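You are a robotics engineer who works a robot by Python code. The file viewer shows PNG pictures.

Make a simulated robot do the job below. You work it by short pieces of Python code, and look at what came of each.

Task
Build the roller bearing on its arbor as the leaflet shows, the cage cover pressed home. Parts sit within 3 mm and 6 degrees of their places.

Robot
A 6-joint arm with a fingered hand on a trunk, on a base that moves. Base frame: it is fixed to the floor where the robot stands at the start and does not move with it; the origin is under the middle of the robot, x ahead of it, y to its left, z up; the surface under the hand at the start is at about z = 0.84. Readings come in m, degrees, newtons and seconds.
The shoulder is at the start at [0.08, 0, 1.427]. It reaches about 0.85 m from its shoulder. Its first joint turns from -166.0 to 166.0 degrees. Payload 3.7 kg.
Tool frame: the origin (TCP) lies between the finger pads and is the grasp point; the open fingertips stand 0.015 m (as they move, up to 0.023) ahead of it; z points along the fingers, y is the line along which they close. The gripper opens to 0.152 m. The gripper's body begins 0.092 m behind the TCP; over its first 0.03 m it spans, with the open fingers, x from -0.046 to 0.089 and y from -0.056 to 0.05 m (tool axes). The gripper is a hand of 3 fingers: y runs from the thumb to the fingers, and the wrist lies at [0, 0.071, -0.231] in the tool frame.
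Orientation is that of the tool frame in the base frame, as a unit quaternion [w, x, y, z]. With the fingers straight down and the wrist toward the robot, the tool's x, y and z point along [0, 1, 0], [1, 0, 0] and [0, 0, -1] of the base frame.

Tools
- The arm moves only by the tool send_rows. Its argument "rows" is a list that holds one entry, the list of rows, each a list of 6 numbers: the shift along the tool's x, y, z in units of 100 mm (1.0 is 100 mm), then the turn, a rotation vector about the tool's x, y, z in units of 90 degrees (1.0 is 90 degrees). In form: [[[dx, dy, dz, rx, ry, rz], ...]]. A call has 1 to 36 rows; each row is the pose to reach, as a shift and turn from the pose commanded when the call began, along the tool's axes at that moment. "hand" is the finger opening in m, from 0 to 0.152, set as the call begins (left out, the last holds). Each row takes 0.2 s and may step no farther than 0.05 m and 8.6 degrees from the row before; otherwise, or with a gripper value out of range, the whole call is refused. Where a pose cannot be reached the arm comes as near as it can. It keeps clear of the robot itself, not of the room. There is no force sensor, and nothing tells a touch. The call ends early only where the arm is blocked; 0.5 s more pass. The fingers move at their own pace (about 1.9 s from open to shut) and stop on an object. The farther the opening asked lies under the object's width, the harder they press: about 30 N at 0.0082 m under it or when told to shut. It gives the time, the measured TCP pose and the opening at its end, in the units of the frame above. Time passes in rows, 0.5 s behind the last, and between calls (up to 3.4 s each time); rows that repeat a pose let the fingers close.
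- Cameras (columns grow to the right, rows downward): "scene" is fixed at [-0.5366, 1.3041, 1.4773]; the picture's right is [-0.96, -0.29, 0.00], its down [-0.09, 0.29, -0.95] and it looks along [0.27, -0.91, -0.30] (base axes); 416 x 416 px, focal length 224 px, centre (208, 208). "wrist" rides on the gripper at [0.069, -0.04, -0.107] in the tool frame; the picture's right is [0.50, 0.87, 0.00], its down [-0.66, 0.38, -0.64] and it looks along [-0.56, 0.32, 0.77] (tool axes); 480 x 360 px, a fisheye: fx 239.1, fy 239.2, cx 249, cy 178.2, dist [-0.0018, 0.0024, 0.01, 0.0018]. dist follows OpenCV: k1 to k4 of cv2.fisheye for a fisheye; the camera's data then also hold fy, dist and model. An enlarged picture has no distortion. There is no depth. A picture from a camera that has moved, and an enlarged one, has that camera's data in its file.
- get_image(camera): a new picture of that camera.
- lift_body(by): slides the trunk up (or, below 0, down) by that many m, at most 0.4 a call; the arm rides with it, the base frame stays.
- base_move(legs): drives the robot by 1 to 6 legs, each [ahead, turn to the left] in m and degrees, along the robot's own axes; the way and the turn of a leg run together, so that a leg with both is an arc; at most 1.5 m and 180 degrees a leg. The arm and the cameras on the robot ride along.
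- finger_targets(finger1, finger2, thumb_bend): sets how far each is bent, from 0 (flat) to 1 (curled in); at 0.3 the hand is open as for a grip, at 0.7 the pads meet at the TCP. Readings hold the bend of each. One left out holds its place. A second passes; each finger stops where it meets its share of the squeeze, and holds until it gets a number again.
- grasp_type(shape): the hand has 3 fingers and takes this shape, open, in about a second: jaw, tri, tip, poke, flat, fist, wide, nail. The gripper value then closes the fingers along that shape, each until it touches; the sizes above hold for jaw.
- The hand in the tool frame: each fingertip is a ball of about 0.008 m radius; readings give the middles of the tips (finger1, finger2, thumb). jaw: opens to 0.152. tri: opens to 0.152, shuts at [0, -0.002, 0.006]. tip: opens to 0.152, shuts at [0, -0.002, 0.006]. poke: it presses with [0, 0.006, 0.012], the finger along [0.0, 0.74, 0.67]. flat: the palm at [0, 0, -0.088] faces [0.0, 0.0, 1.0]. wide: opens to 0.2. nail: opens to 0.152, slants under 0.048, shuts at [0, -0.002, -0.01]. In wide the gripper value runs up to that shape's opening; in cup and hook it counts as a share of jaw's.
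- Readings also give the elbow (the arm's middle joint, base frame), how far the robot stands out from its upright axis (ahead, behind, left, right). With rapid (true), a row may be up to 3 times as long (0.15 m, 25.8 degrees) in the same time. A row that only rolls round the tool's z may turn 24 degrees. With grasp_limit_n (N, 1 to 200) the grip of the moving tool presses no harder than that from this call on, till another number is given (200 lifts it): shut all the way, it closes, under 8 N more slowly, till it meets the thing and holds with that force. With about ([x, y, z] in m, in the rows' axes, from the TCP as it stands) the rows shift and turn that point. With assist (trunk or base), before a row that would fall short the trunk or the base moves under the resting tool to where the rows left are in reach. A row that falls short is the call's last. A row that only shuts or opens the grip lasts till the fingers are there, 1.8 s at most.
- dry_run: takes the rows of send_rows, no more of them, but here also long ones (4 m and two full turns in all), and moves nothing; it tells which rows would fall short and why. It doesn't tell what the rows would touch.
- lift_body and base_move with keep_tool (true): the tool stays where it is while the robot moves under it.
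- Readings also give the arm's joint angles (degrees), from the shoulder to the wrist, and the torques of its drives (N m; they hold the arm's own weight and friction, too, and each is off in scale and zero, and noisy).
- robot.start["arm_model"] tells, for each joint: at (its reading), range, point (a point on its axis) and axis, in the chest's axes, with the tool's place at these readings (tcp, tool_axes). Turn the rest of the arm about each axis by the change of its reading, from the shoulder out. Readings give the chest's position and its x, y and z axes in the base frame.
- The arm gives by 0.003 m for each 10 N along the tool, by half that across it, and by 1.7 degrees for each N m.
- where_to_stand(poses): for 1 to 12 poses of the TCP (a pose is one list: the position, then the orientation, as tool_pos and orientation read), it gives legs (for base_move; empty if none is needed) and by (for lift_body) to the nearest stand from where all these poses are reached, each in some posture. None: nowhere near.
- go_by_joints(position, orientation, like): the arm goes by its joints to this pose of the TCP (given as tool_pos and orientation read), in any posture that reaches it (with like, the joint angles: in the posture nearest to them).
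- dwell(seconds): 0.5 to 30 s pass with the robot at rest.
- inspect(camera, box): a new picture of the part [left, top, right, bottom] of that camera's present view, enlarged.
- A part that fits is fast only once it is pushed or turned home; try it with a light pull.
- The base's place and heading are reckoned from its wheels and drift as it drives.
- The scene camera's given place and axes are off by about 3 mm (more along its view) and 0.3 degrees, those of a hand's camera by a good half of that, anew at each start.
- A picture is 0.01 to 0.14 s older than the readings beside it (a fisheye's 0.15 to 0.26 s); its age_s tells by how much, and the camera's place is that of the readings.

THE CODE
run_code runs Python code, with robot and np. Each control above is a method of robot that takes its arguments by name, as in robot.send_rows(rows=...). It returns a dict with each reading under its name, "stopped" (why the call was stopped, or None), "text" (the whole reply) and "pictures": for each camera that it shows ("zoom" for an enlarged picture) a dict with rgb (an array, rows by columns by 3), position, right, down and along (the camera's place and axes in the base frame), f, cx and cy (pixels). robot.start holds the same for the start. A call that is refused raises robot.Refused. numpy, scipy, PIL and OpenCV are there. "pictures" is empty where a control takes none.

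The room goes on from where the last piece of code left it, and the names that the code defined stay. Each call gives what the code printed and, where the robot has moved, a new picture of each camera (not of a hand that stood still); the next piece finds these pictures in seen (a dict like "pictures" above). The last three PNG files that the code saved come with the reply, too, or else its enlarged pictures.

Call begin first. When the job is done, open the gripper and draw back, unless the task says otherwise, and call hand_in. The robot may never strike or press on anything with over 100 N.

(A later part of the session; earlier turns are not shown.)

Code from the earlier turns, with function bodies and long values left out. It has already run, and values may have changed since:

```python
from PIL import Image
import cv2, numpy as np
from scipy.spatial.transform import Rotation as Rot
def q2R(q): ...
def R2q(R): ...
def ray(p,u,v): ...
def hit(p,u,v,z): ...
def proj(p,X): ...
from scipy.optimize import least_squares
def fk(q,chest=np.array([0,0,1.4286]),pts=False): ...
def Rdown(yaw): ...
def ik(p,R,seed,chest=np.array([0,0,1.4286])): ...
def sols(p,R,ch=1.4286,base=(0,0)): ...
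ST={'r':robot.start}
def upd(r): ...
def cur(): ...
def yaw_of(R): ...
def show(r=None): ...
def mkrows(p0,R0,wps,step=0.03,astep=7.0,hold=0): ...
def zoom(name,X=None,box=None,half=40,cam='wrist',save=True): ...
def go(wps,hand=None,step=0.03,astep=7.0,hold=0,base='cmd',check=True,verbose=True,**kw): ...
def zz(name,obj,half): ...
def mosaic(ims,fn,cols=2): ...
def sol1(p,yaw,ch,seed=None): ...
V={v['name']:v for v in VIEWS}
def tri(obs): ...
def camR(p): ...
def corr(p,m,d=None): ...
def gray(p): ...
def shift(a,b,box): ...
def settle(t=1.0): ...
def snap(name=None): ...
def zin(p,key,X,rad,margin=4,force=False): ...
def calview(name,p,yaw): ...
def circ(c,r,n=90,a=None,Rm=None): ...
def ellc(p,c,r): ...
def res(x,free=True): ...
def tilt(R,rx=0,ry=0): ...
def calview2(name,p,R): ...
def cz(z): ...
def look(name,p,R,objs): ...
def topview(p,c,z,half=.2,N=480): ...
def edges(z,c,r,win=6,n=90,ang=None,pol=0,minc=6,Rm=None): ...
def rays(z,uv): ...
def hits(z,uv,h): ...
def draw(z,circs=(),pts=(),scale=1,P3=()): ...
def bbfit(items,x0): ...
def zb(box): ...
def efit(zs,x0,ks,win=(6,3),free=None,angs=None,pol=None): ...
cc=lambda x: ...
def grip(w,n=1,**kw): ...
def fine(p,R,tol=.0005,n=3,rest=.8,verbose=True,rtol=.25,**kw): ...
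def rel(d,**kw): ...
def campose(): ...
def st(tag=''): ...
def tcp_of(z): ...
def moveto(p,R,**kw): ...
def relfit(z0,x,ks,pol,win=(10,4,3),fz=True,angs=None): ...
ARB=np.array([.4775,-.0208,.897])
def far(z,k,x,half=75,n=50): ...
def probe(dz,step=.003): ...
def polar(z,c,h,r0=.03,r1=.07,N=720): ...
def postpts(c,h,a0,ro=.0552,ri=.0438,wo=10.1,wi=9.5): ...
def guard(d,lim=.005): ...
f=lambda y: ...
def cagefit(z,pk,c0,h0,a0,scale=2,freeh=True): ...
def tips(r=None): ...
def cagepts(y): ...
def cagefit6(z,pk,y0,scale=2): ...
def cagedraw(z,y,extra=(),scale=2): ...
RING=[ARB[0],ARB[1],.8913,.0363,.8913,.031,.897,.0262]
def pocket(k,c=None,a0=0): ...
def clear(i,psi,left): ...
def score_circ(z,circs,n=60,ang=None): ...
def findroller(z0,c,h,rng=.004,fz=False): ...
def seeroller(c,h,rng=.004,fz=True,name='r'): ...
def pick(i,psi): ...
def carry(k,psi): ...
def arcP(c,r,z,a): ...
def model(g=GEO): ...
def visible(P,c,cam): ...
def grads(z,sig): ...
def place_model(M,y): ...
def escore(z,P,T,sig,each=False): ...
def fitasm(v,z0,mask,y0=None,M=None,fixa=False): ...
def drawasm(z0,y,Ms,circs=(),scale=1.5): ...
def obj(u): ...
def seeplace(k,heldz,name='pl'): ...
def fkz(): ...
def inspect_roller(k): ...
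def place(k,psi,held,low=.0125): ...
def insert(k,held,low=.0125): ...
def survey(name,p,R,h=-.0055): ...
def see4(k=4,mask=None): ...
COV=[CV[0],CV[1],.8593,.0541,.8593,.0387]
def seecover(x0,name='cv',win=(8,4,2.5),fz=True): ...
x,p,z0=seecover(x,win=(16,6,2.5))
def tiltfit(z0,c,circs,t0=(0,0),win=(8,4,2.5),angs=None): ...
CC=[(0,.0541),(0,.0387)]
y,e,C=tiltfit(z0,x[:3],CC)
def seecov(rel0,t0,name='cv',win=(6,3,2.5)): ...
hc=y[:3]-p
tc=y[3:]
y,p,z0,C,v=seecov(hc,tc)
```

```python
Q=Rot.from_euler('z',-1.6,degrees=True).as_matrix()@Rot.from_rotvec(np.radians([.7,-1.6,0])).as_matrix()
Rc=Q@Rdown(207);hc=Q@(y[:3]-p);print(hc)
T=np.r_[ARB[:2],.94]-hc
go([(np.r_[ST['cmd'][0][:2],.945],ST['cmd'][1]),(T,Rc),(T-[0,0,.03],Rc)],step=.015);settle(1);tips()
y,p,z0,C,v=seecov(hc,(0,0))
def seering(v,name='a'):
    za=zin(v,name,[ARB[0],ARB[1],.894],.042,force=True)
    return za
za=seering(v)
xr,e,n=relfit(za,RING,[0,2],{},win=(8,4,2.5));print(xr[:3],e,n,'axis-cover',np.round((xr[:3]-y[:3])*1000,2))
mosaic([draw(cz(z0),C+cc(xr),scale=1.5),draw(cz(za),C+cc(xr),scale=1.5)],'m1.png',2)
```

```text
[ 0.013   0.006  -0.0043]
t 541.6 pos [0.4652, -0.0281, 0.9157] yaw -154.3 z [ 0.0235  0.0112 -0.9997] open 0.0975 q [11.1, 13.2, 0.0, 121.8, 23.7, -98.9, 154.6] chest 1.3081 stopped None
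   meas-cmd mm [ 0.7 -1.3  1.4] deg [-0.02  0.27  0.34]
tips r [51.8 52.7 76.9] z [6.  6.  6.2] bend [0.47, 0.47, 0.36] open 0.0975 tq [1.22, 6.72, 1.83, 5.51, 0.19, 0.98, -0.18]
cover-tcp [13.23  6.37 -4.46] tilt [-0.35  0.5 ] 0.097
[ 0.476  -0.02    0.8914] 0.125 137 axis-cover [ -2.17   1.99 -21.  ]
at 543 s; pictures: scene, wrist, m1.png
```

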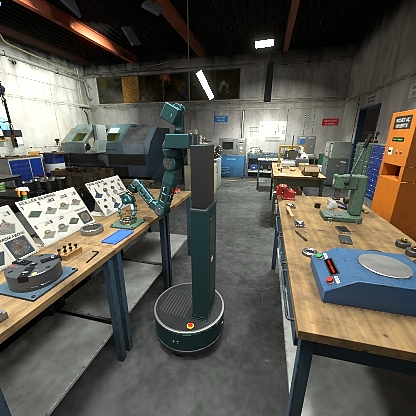

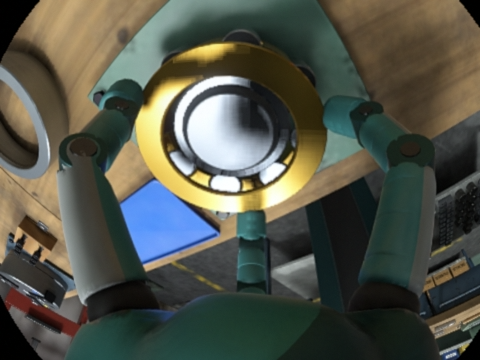

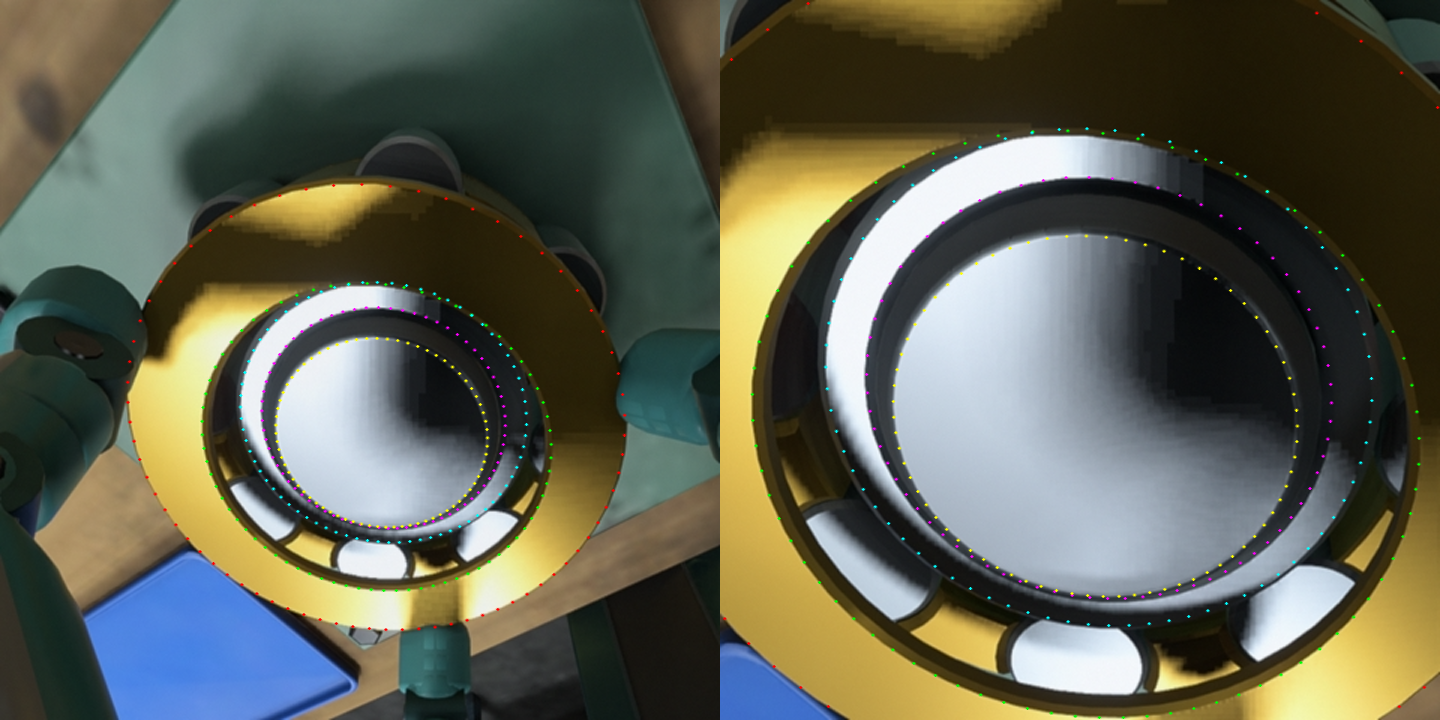

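```python
def covstate():
    y,p,z0,C,v=seecov(hc,(0,0));za=seering(v)
    xr,e,n=relfit(za,RING,[0,1,2],{},win=(8,4,2.5));d=xr[:3]-y[:3];print('   ring',xr[:3],e,n,'axis-cover',np.round(d*1000,2))
    return d,y,[draw(cz(z0),C+cc(xr),scale=1.5),draw(cz(za),C+cc(xr),scale=1.5)]
d=guard((xr[:2]-y[:2]),.005)
go((ST['cmd'][0]+[d[0]*.85,d[1]*.85,-.012],tilt(ST['cmd'][1],.2,-.25)),step=.004,verbose=False);settle(.8)
for it in range(4):
    d,y,ims=covstate()
    if np.linalg.norm(d[:2])<.0005:break
    dd=guard(d[:2],.003)*.6;rel([dd[0],dd[1],0],verbose=False,check=False);settle(.8)
mosaic(ims,'m1.png',2)
Image.fromarray(zoom('s',ARB,half=14,cam='scene')['rgb']).save('m2.png')
```

```text
cover-tcp [13.34  6.21 -4.31] tilt [-0.23 -0.04] 0.12
   ring [ 0.4776 -0.0188  0.8917] 0.129 219 axis-cover [ 0.58  0.07 -7.06]
cover-tcp [13.37  6.2  -4.32] tilt [-0.22  0.02] 0.109
   ring [ 0.4775 -0.0188  0.8916] 0.128 225 axis-cover [ 0.12  0.18 -7.31]
at 546 s; pictures: scene, wrist, m1.png, m2.png
```

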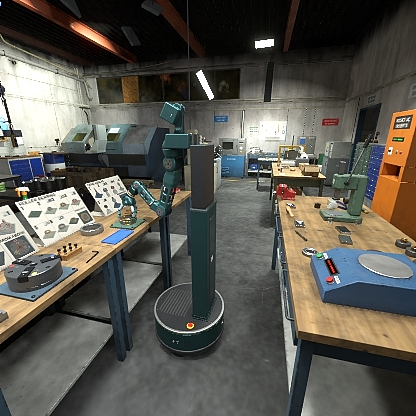

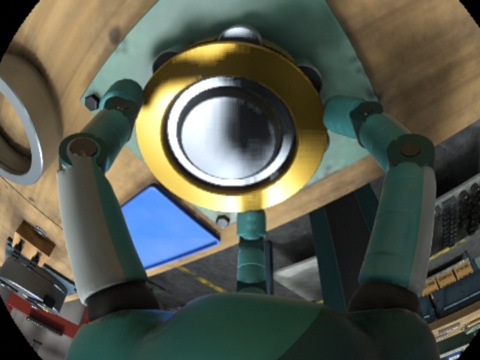

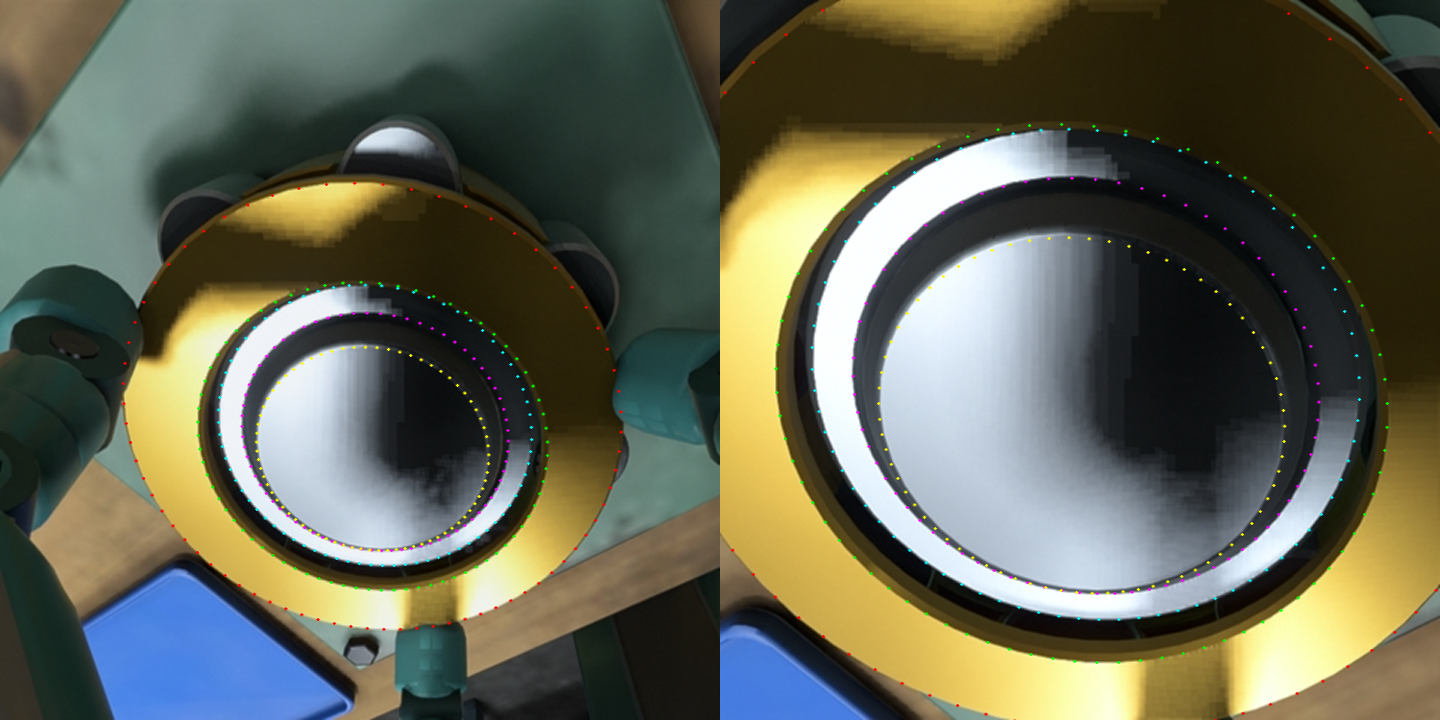

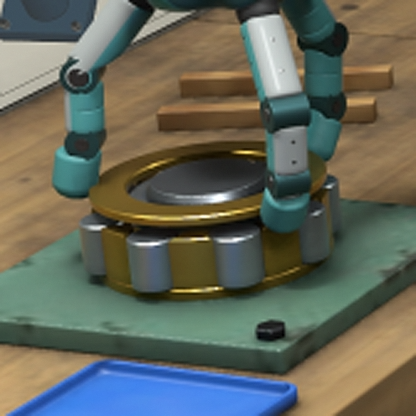

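```python
for i in range(3):
    probe(-.002);d,y,ims=covstate()
tips();mosaic(ims,'m1.png',2)
Image.fromarray(zoom('s',ARB,half=14,cam='scene')['rgb']).save('m2.png')
```

```text
cmd z 0.9003 meas-cmd [ 0.6 -1.4  0.8] fk-cmd [-0.1 -1.5  0.6] tq [1.04, 6.52, 1.95, 6.15, 0.19, 0.91, -0.19] open 0.0975 None
cover-tcp [13.35  6.29 -4.37] tilt [-0.29  0.05] 0.128
   ring [ 0.4758 -0.0197  0.8911] 0.122 214 axis-cover [-0.01  0.15 -5.47]
cmd z 0.8983 meas-cmd [ 0.9 -1.3  0.8] fk-cmd [ 0.5 -1.6  0.9] tq [0.83, 6.79, 1.98, 5.93, 0.22, 0.96, -0.14] open 0.0975 None
cover-tcp [13.34  6.26 -4.4 ] tilt [-0.33  0.16] 0.117
   ring [ 0.4762 -0.0197  0.8915] 0.138 219 axis-cover [-0.41  0.22 -3.41]
cmd z 0.8963 meas-cmd [ 0.1 -1.2  0.8] fk-cmd [ 0.4 -1.6  0.6] tq [0.94, 6.52, 1.76, 5.84, 0.19, 1.03, -0.13] open 0.0975 None
cover-tcp [13.36  6.27 -4.35] tilt [-0.33 -0.02] 0.115
   ring [ 0.4769 -0.0201  0.8922] 0.125 227 axis-cover [-0.58  0.3  -1.66]
tips r [51.8 52.7 76.9] z [6.  6.  6.2] bend [0.47, 0.47, 0.36] open 0.0975 tq [0.94, 6.52, 1.76, 5.84, 0.19, 1.03, -0.13]
at 549 s; pictures: scene, wrist, m1.png, m2.png
```

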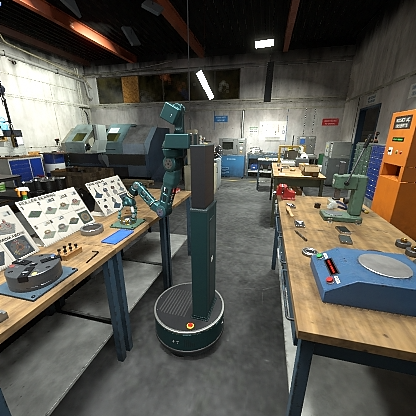

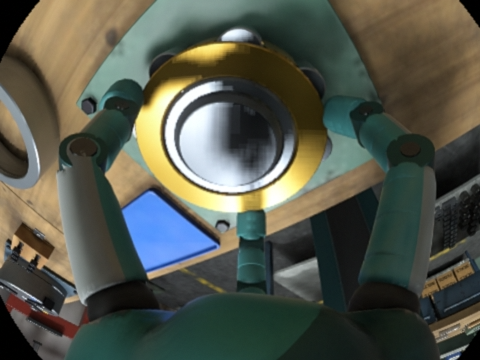

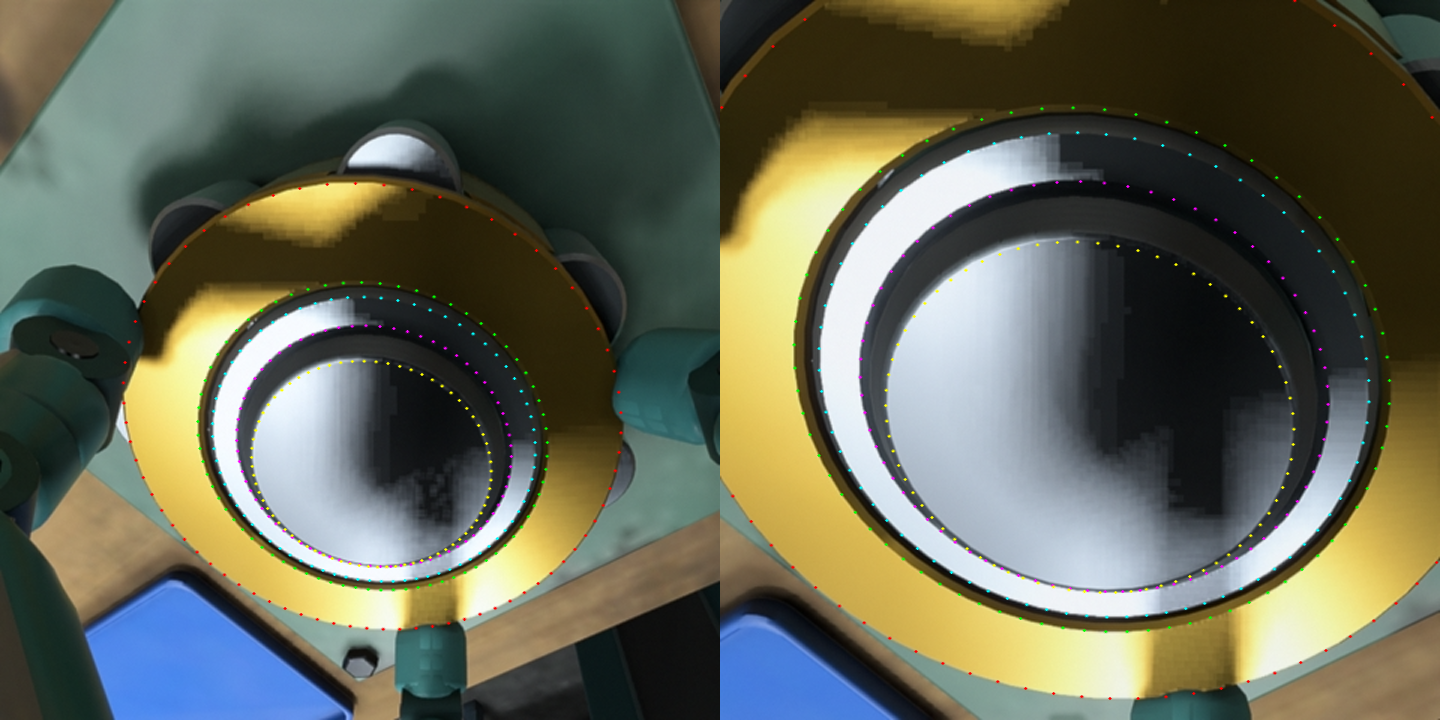

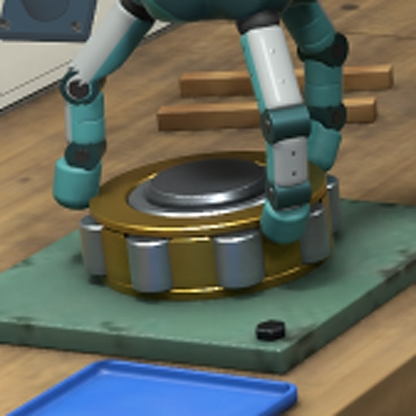

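```python
rel([-.0003,.0001,0],verbose=False,check=False)
for i in range(3):
    probe(-.0015);d,y,ims=covstate()
tips();mosaic(ims,'m1.png',2)
Image.fromarray(zoom('s',ARB,half=14,cam='scene')['rgb']).save('m2.png')
```

```text
cmd z 0.8948 meas-cmd [ 0.6 -2.3  3.5] fk-cmd [ 0.4 -2.   1.8] tq [1.07, 4.7, 2.16, 4.45, 0.0, 0.41, -0.15] open 0.0971 None
cover-tcp [13.66  6.27 -4.81] tilt [-0.49  0.45] 0.08
   ring [ 0.4768 -0.019   0.8914] 0.111 225 axis-cover [-0.08  0.66 -1.22]
cmd z 0.8933 meas-cmd [ 0.6 -2.2  3.4] fk-cmd [ 0.8 -1.7  2.6] tq [0.94, 4.28, 1.82, 3.72, -0.12, -0.06, -0.18] open 0.0972 None
cover-tcp [13.69  6.26 -4.43] tilt [-0.42  0.08] 0.098
   ring [ 0.4767 -0.0213  0.8914] 0.128 234 axis-cover [-0.73  0.83 -1.03]
cmd z 0.8918 meas-cmd [ 0.4 -2.1  4.4] fk-cmd [ 0.9 -1.6  3.5] tq [0.34, 3.66, 1.72, 3.15, 0.09, -0.23, -0.03] open 0.0974 None
cover-tcp [13.78  6.12 -3.94] tilt [-0.58  0.01] 0.127
   ring [ 0.4767 -0.0212  0.8915] 0.122 233 axis-cover [-0.7   0.76 -1.11]
tips r [51.8 51.9 77.5] z [6.  6.6 6.6] bend [0.47, 0.47, 0.36] open 0.0974 tq [0.34, 3.66, 1.72, 3.15, 0.09, -0.23, -0.03]
at 553 s; pictures: scene, wrist, m1.png, m2.png
```

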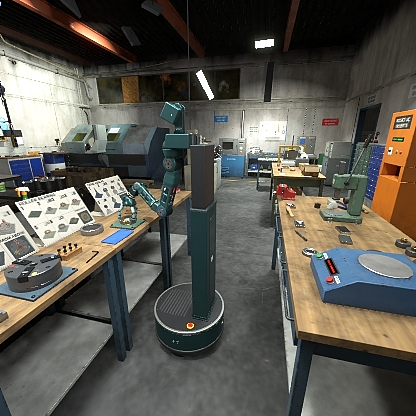

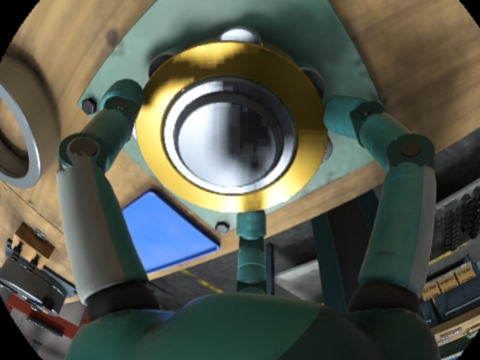

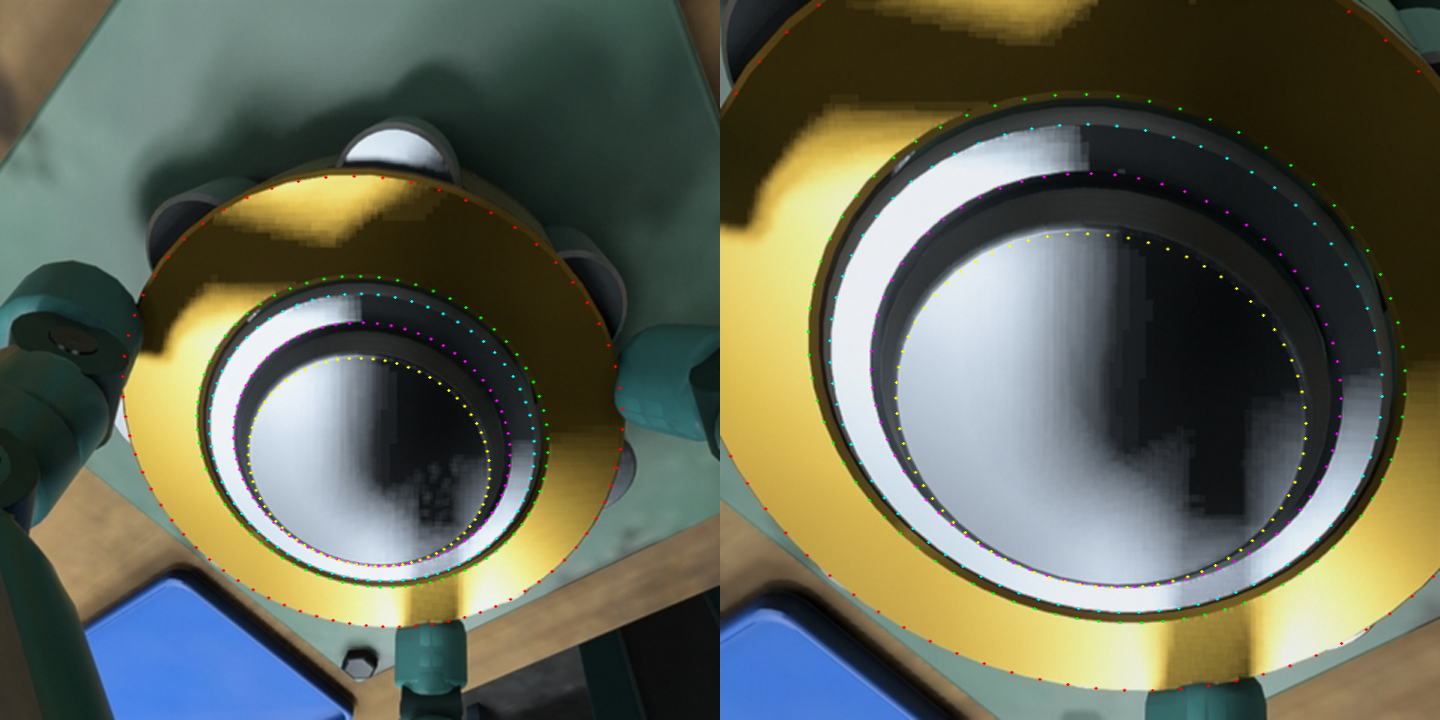

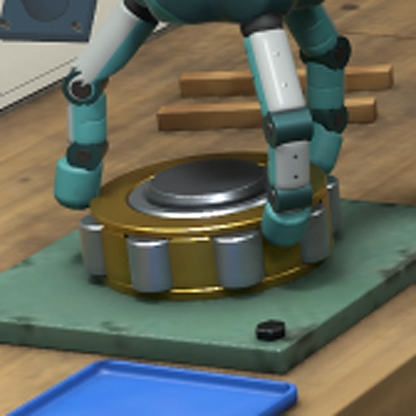

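```python
rel([0,0,.0035],verbose=False,check=False);settle(.5)
r=upd(robot.finger_targets(finger1=.41,finger2=.41,thumb_bend=.30));settle(.6);tips()
rel([0,0,.035],step=.01,verbose=False)
r=upd(robot.grasp_type(shape='jaw'))
def covercheck(name,p,R):
    v=look(name,np.array(p),R,{'c':(ARB-[0,0,.008],.066),'a':(ARB-[0,0,.004],.043)})
    xr,e,n=relfit(v['z']['a'],RING,[0,1,2],{},win=(8,4,2.5))
    y,e2,C=tiltfit(v['z']['c'],xr[:3]+[0,0,.0005],CC,(0,0),(6,3,2.5))
    print('ring',xr[:3],e,'cover-ring mm',np.round((y[:3]-xr[:3])*1000,2),'tilt',np.round(y[3:],2),e2)
    return v,xr,y,C
v,xr,y,C=covercheck('cb1',[.478,-.02,.925],Rdown(205))
SB=zoom('s',ARB-[0,0,.015],half=9,cam='scene')
# a low side view of the joint between the cover and the posts
v2=look('cb2',[.56,-.06,.93],tilt(Rdown(205),12,15),{'c':(ARB-[0,0,.02],.066),'j':([.52,-.05,.884],.022)})
mosaic([draw(cz(v['z']['c']),C+cc(xr)),SB['rgb'],v2['z']['c']['rgb'],v2['z']['j']['rgb']],'m1.png',2)
```

```text
tips r [62.4 62.3 85.1] z [7.5 7.1 5.9] bend [0.41, 0.41, 0.32] open 0.1136 tq [1.06, 5.82, 1.83, 5.26, 0.14, 0.76, -0.14]
cb1 ['c', 'a'] [ 0.0004 -0.0006  0.0014]
ring [ 0.4764 -0.0214  0.8935] 0.174 cover-ring mm [-0.06  0.34 -0.25] tilt [-0.37  0.09] 0.07
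cb2 ['c', 'j'] [-0.0002 -0.0027  0.0013]
at 562 s; pictures: scene, wrist, m1.png
```

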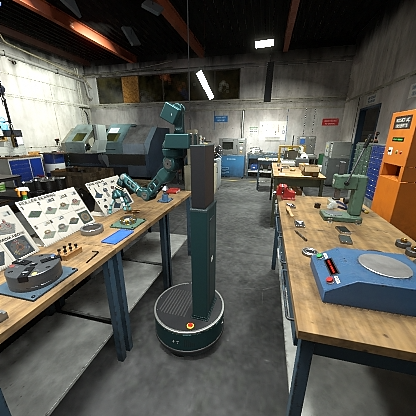

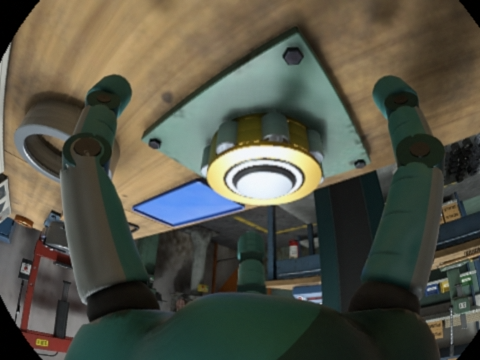

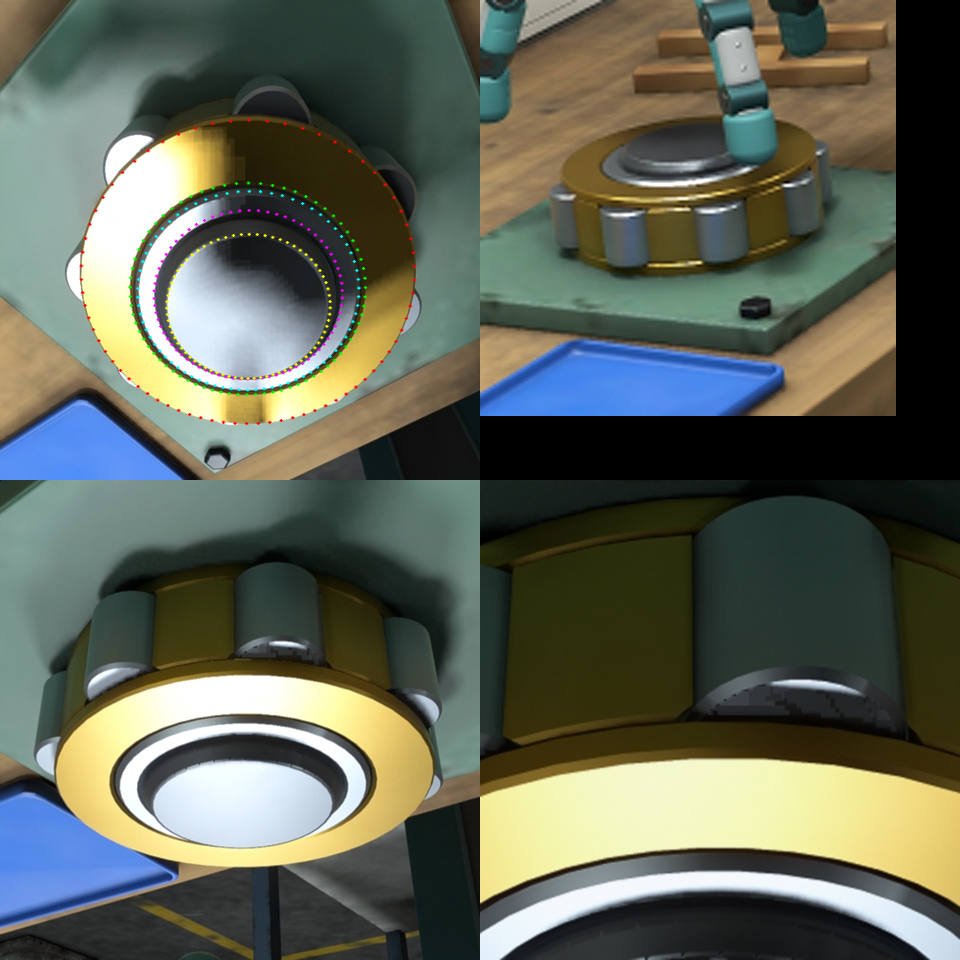

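```python
JB=v2['z']['j'];CB=v2['z']['c'];CMDB=ST['cmd']
go([([.53,-.04,.95],Rdown(205.3)),([ARB[0],ARB[1],.935],Rdown(205.3))],step=.02,verbose=False)
grip(.079,n=2,grasp_limit_n=200);settle(.5);tips()
rel([0,0,-.021],step=.007,verbose=False);settle(.8)
def pstate():
    v=snap('pp');p=tcp_of(v)[0];za=zin(v,'a',ARB-[0,0,.004],.043,force=True);zc_=zin(v,'c',ARB-[0,0,.008],.066,force=True)
    xr,e,n=relfit(za,RING,[0,1,2],{},win=(8,4,2.5))
    y,e2,C=tiltfit(zc_,xr[:3]+[0,0,.0002],CC,(0,0),(6,3,2.5))
    print('   tcp-ring',np.round((p-xr[:3])*1000,1),e,'cover-ring mm',np.round((y[:3]-xr[:3])*1000,2),'tilt',np.round(y[3:],2),e2)
    return p,xr,y,[draw(cz(zc_),C+cc(xr),scale=1.25),draw(cz(za),C+cc(xr),scale=1.25)]
p,xr,y,ims=pstate();d=guard(xr[:2]-p[:2],.004)
rel([d[0],d[1],-.003],step=.003,verbose=False);settle(.7)
p,xr,y,ims=pstate()
for i in range(3): probe(-.002)
tips();p,xr,y,ims=pstate();mosaic(ims,'m1.png',2)
Image.fromarray(zoom('s',ARB,half=12,cam='scene')['rgb']).save('m2.png')
```

```text
tips r [48.4 47.1 47.3] z [5.7 6.6 5.8] bend [0.5, 0.5, 0.49] open 0.0784 tq [1.14, 7.19, 1.77, 5.1, 0.13, 0.72, -0.17]
   tcp-ring [ 1.6 -2.7 23.8] 0.144 cover-ring mm [ 0.84 -0.48  0.82] tilt [-0.39  0.33] 0.094
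   tcp-ring [ 0.6  1.  20.4] 0.146 cover-ring mm [ 0.82 -0.43  0.86] tilt [-0.36  0.31] 0.085
cmd z 0.9090 meas-cmd [ 2.2 -1.6  0.8] fk-cmd [ 1.  -0.6  0.1] tq [1.14, 6.61, 1.88, 5.05, 0.04, 0.73, -0.19] open 0.0784 None
cmd z 0.9070 meas-cmd [ 1.2 -0.5  1.3] fk-cmd [ 1.1 -0.6  0.2] tq [1.13, 6.45, 2.01, 5.38, 0.08, 0.7, -0.14] open 0.0784 None
cmd z 0.9050 meas-cmd [ 1.1 -0.8  1.4] fk-cmd [ 0.8 -1.6  1.6] tq [1.15, 5.12, 1.95, 4.4, -0.08, 0.42, -0.22] open 0.0785 None
tips r [48.4 47.1 47.3] z [5.7 6.6 5.8] bend [0.5, 0.5, 0.49] open 0.0785 tq [1.15, 5.12, 1.95, 4.4, -0.08, 0.42, -0.22]
   tcp-ring [-0.1  0.9 15.3] 0.122 cover-ring mm [ 0.61 -0.21  0.46] tilt [-0.26  0.18] 0.089
at 573 s; pictures: scene, wrist, m1.png, m2.png
```

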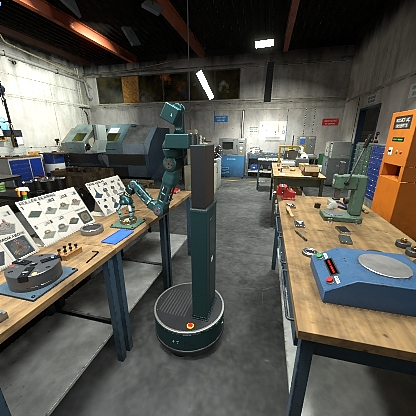

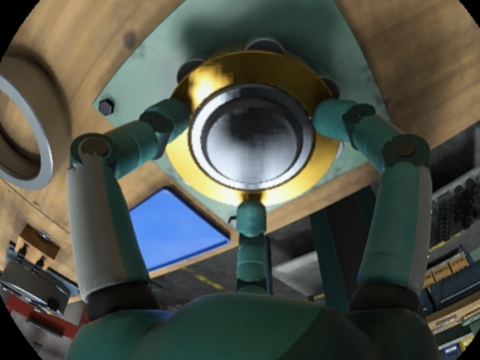

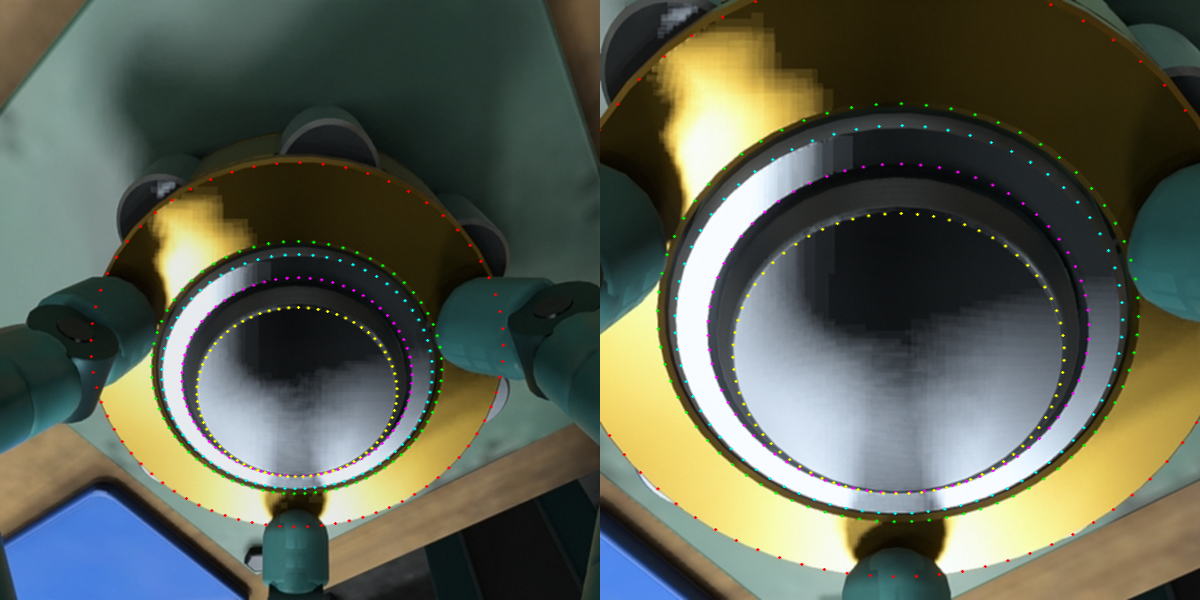

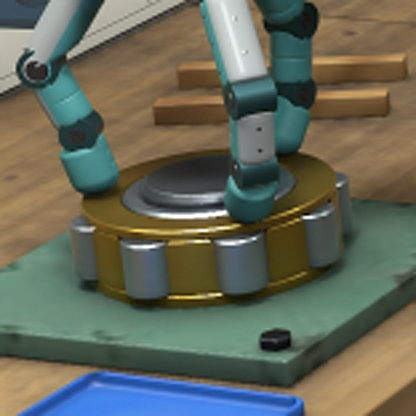

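```python
for i in range(4):
    probe(-.002);tips();p,xr,y,ims=pstate()
mosaic(ims,'m1.png',2)
Image.fromarray(zoom('s',ARB,half=12,cam='scene')['rgb']).save('m2.png')
```

```text
cmd z 0.9030 meas-cmd [ 1.2 -0.7  3.7] fk-cmd [ 1.2 -1.   3.3] tq [1.19, 4.77, 1.83, 2.93, -0.03, 0.19, -0.16] open 0.0785 None
tips r [48.4 47.1 47.3] z [5.7 6.6 5.8] bend [0.49, 0.5, 0.49] open 0.0785 tq [1.19, 4.77, 1.83, 2.93, -0.03, 0.19, -0.16]
   tcp-ring [-0.1  1.  15.3] 0.13 cover-ring mm [ 0.55 -0.12  0.34] tilt [-0.25  0.2 ] 0.106
cmd z 0.9010 meas-cmd [ 1.3 -0.8  5.1] fk-cmd [ 1.5 -1.8  5. ] tq [1.52, 3.33, 1.88, 2.61, -0.18, -0.15, -0.23] open 0.0789 None
tips r [48.4 47.1 47.3] z [5.7 6.6 5.8] bend [0.49, 0.49, 0.49] open 0.0789 tq [1.52, 3.33, 1.88, 2.61, -0.18, -0.15, -0.23]
   tcp-ring [-0.   1.  14.8] 0.176 cover-ring mm [0.44 0.02 0.25] tilt [-0.29  0.04] 0.091
cmd z 0.8990 meas-cmd [ 1.3 -0.9  7.5] fk-cmd [ 1.9 -1.3  6.7] tq [1.45, 1.78, 2.01, 1.02, -0.45, -0.59, -0.3] open 0.0784 None
tips r [48.4 47.1 47.3] z [5.7 6.6 5.8] bend [0.49, 0.49, 0.49] open 0.0784 tq [1.45, 1.78, 2.01, 1.02, -0.45, -0.59, -0.3]
   tcp-ring [ 0.3  0.6 15.5] 0.135 cover-ring mm [ 0.77 -0.45  0.74] tilt [-0.25  0.29] 0.107
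cmd z 0.8970 meas-cmd [ 1.4 -0.9  9.2] fk-cmd [ 2.3 -1.   8.4] tq [1.84, 0.93, 2.11, -0.35, -0.5, -0.59, -0.26] open 0.0792 None
tips r [48.  47.1 47.3] z [6.  6.6 5.8] bend [0.49, 0.49, 0.49] open 0.0792 tq [1.84, 0.93, 2.11, -0.35, -0.5, -0.59, -0.26]
   tcp-ring [ 0.5  0.4 15.7] 0.145 cover-ring mm [ 0.81 -0.49  0.74] tilt [-0.16  0.32] 0.083
at 577 s; pictures: scene, wrist, m1.png, m2.png
```

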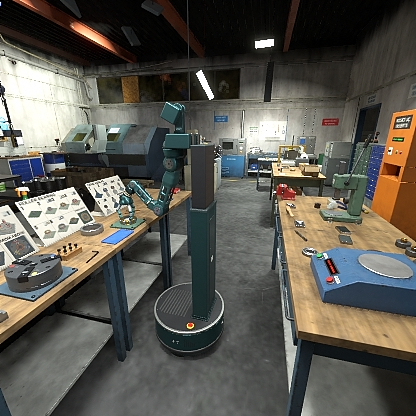

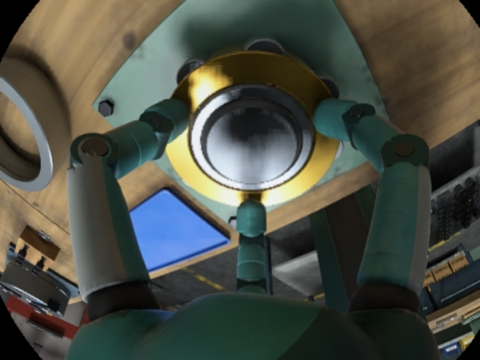

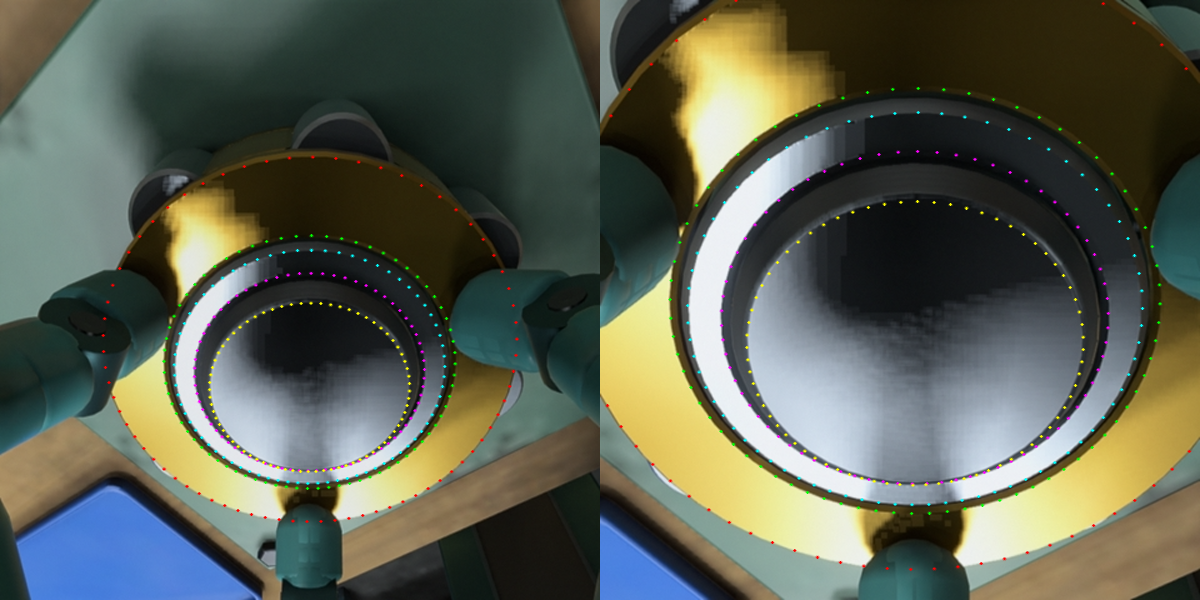

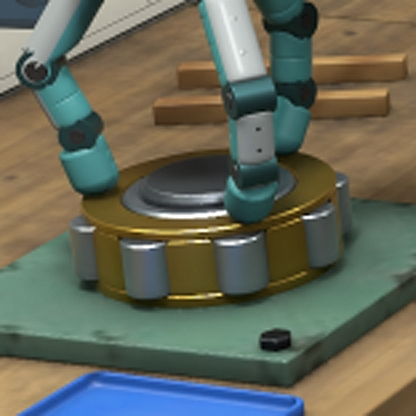

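```python
IM0=ims
for i in range(4):
    probe(-.002);tips();p,xr,y,ims=pstate()
    if ST['r']['stopped']:break
mosaic(IM0+ims,'m1.png',2)
Image.fromarray(zoom('s',ARB,half=12,cam='scene')['rgb']).save('m2.png')
```

```text
cmd z 0.8950 meas-cmd [ 1.4 -1.  11.1] fk-cmd [ 3.2 -2.  10.4] tq [1.02, -0.31, 2.04, -0.73, -0.54, -0.76, -0.23] open 0.0791 None
tips r [47.4 47.1 47.3] z [6.5 6.6 5.8] bend [0.49, 0.49, 0.49] open 0.0791 tq [1.02, -0.31, 2.04, -0.73, -0.54, -0.76, -0.23]
   tcp-ring [ 0.4  0.5 15.3] 0.125 cover-ring mm [ 0.79 -0.44  0.91] tilt [-0.47  0.09] 0.079
cmd z 0.8930 meas-cmd [ 1.4 -1.  13.2] fk-cmd [ 3.6 -1.3 12.2] tq [1.06, -1.35, 1.6, -1.81, -0.68, -0.9, -0.21] open 0.0791 None
tips r [47.4 47.1 47.3] z [6.5 6.6 5.8] bend [0.49, 0.49, 0.49] open 0.0791 tq [1.06, -1.35, 1.6, -1.81, -0.68, -0.9, -0.21]
   tcp-ring [ 0.4  0.6 15.3] 0.117 cover-ring mm [ 0.74 -0.39  0.82] tilt [-0.38  0.08] 0.076
cmd z 0.8910 meas-cmd [ 1.4 -1.  15.5] fk-cmd [ 3.7 -2.  14. ] tq [1.49, -2.82, 1.69, -3.3, -0.78, -1.09, -0.31] open 0.0786 None
tips r [47.4 47.1 47.3] z [6.5 6.6 5.8] bend [0.49, 0.49, 0.49] open 0.0786 tq [1.49, -2.82, 1.69, -3.3, -0.78, -1.09, -0.31]
   tcp-ring [ 0.5  0.5 15.8] 0.139 cover-ring mm [ 0.83 -0.44  0.74] tilt [-0.34  0.15] 0.082
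cmd z 0.8890 meas-cmd [ 1.5 -1.  16.9] fk-cmd [ 3.9 -2.  15.5] tq [1.08, -3.02, 1.84, -3.92, -0.86, -1.07, -0.35] open 0.0792 None
tips r [47.4 47.6 47.3] z [6.5 6.1 5.8] bend [0.49, 0.49, 0.49] open 0.0792 tq [1.08, -3.02, 1.84, -3.92, -0.86, -1.07, -0.35]
   tcp-ring [ 0.5  0.4 15. ] 0.129 cover-ring mm [ 0.85 -0.47  0.88] tilt [-0.4   0.22] 0.092
at 582 s; pictures: scene, wrist, m1.png, m2.png
```

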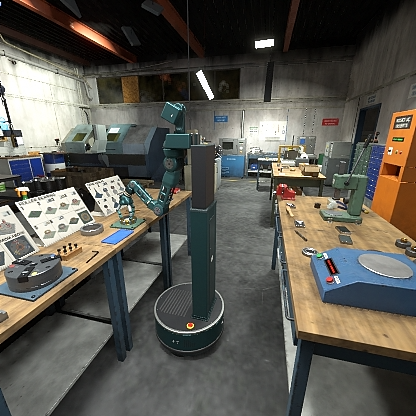

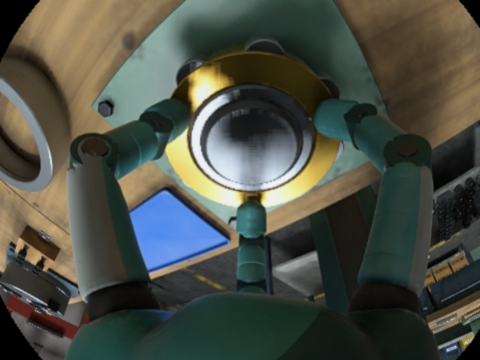

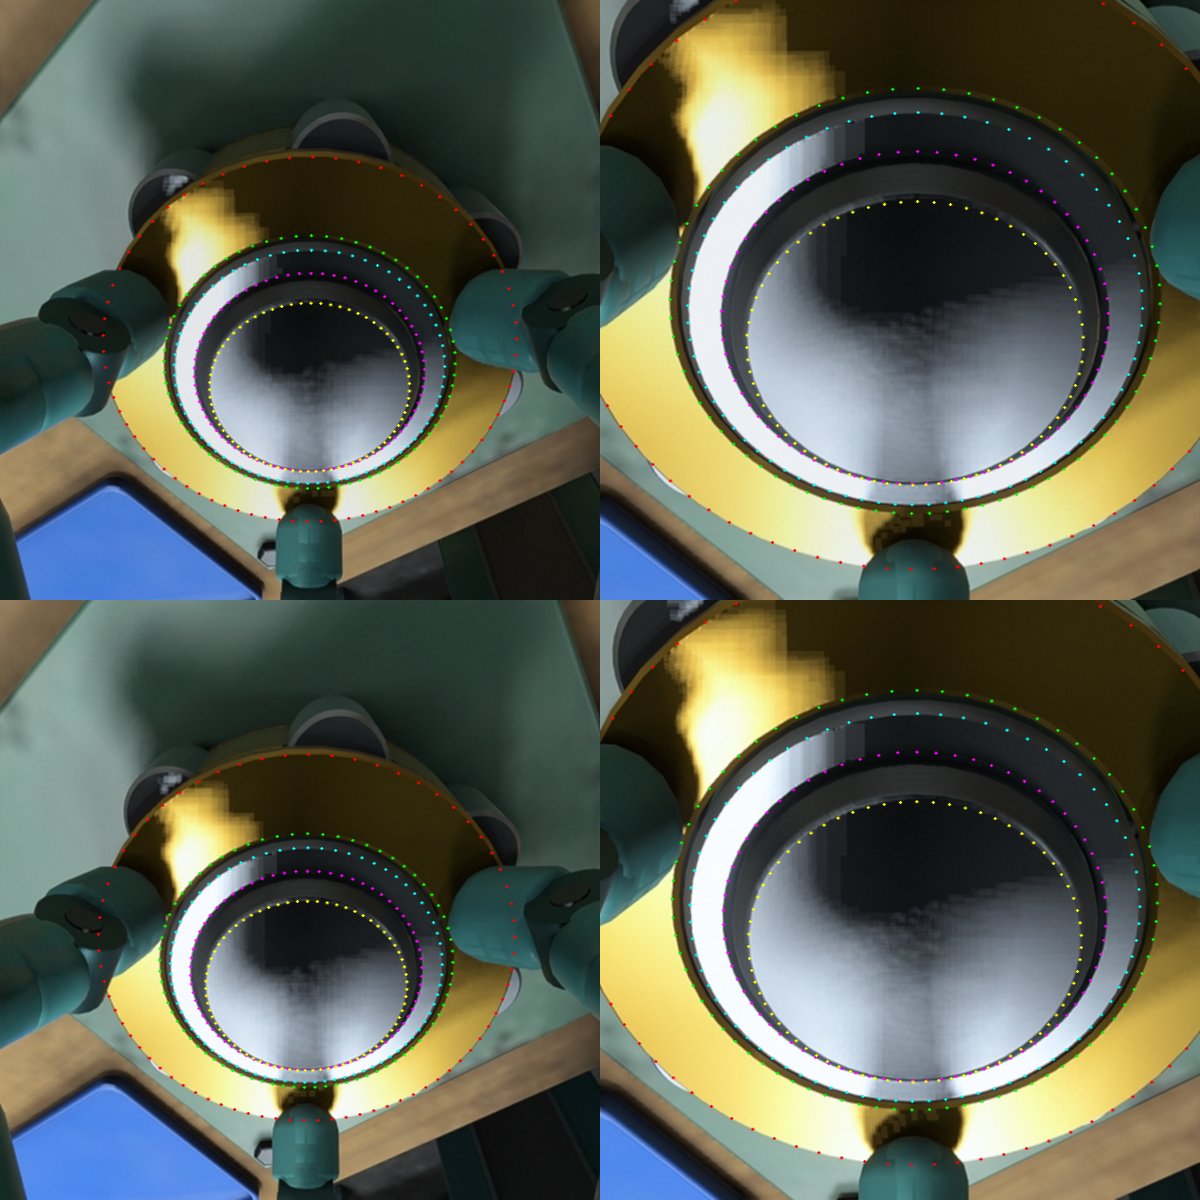

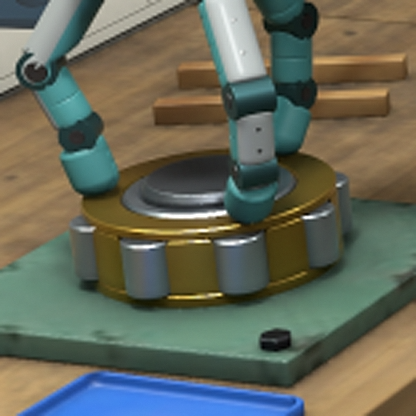

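```python
rel([0,0,.02],step=.004,verbose=False);rel([0,0,.025],step=.01,verbose=False)
grip(.152,n=2,grasp_limit_n=22)
go(([.53,-.04,.95],Rdown(205.3)),verbose=False)
v3=look('cb3',np.array([.56,-.06,.93]),tilt(Rdown(205),12,15),{'c':(ARB-[0,0,.02],.066),'j':([.52,-.05,.884],.022)})
mosaic([CB['rgb'],JB['rgb'],v3['z']['c']['rgb'],v3['z']['j']['rgb']],'m1.png',2)
```

```text
cb3 ['c', 'j'] [ 0.     -0.0015  0.0001]
at 589 s; pictures: scene, wrist, m1.png
```

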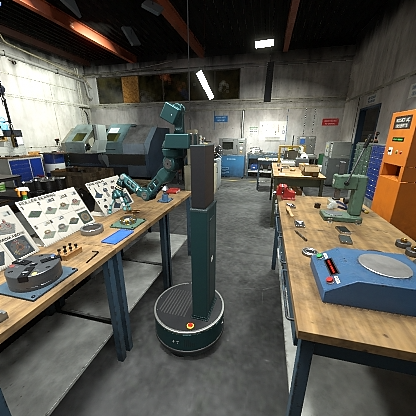

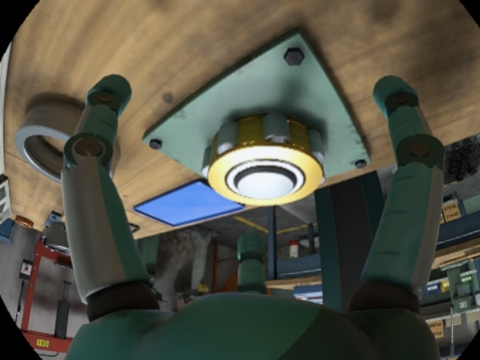

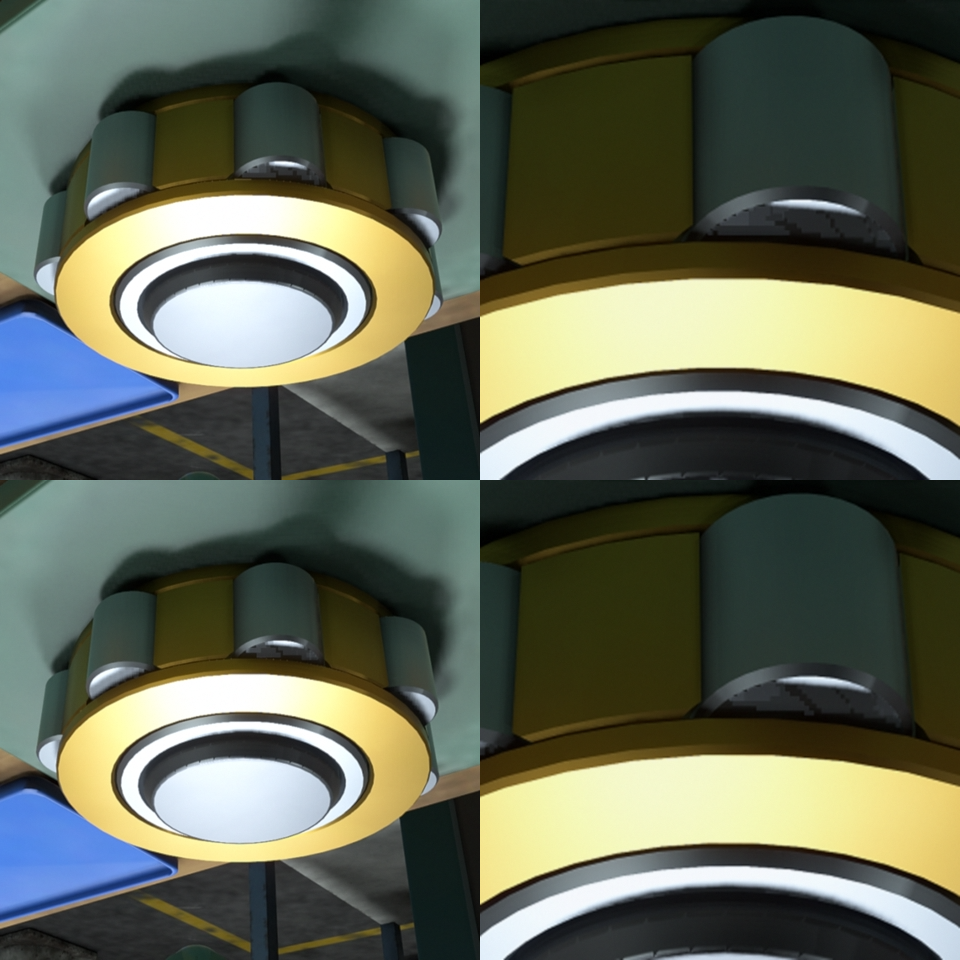

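```python
th=np.radians(25.3);dl=.015*np.array([np.cos(th),np.sin(th)])
go([([.53,-.04,.95],Rdown(205.3)),(np.r_[ARB[:2]-dl,.935],Rdown(205.3))],step=.02,verbose=False)
r=upd(robot.finger_targets(finger1=.42,finger2=.42,thumb_bend=.30))
rel([0,0,-.018],step=.006,verbose=False);settle(.8);tips()
p,xr,y,ims=pstate();d=guard(y[:2]-dl-p[:2],.004)
rel([d[0],d[1],y[2]+.0035-p[2]+.004],step=.005,verbose=False);settle(.8)
p,xr,y,ims=pstate();d=guard(y[:3]-p-[dl[0],dl[1],-.0035],.007);print(d)
rel([d[0]*.7,d[1]*.7,d[2]],step=.003,verbose=False);settle(.8)
p,xr,y,ims=pstate();print((y[:3]-p)*1000,dl)
mosaic(ims,'m1.png',2)
Image.fromarray(zoom('s',ARB,half=12,cam='scene')['rgb']).save('m2.png')
```

```text
tips r [61.7 61.2 86.5] z [5.6 5.7 6.4] bend [0.42, 0.42, 0.31] open 0.113 tq [1.45, 6.18, 1.56, 5.17, 0.1, 0.66, -0.17]
   tcp-ring [-11.4  -8.3  25.7] 0.136 cover-ring mm [ 0.71 -0.67  1.01] tilt [-0.32  0.17] 0.071
   tcp-ring [-13.9  -7.6   8.9] 0.128 cover-ring mm [ 0.78 -0.78  1.12] tilt [-0.49  0.  ] 0.121
[ 0.0011  0.0004 -0.0042]
   tcp-ring [-12.7  -7.4   4.8] 0.131 cover-ring mm [ 0.74 -0.74  0.94] tilt [-0.44 -0.  ] 0.136
[13.435   6.6268 -3.9034] [0.0136 0.0064]
at 597 s; pictures: scene, wrist, m1.png, m2.png
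```

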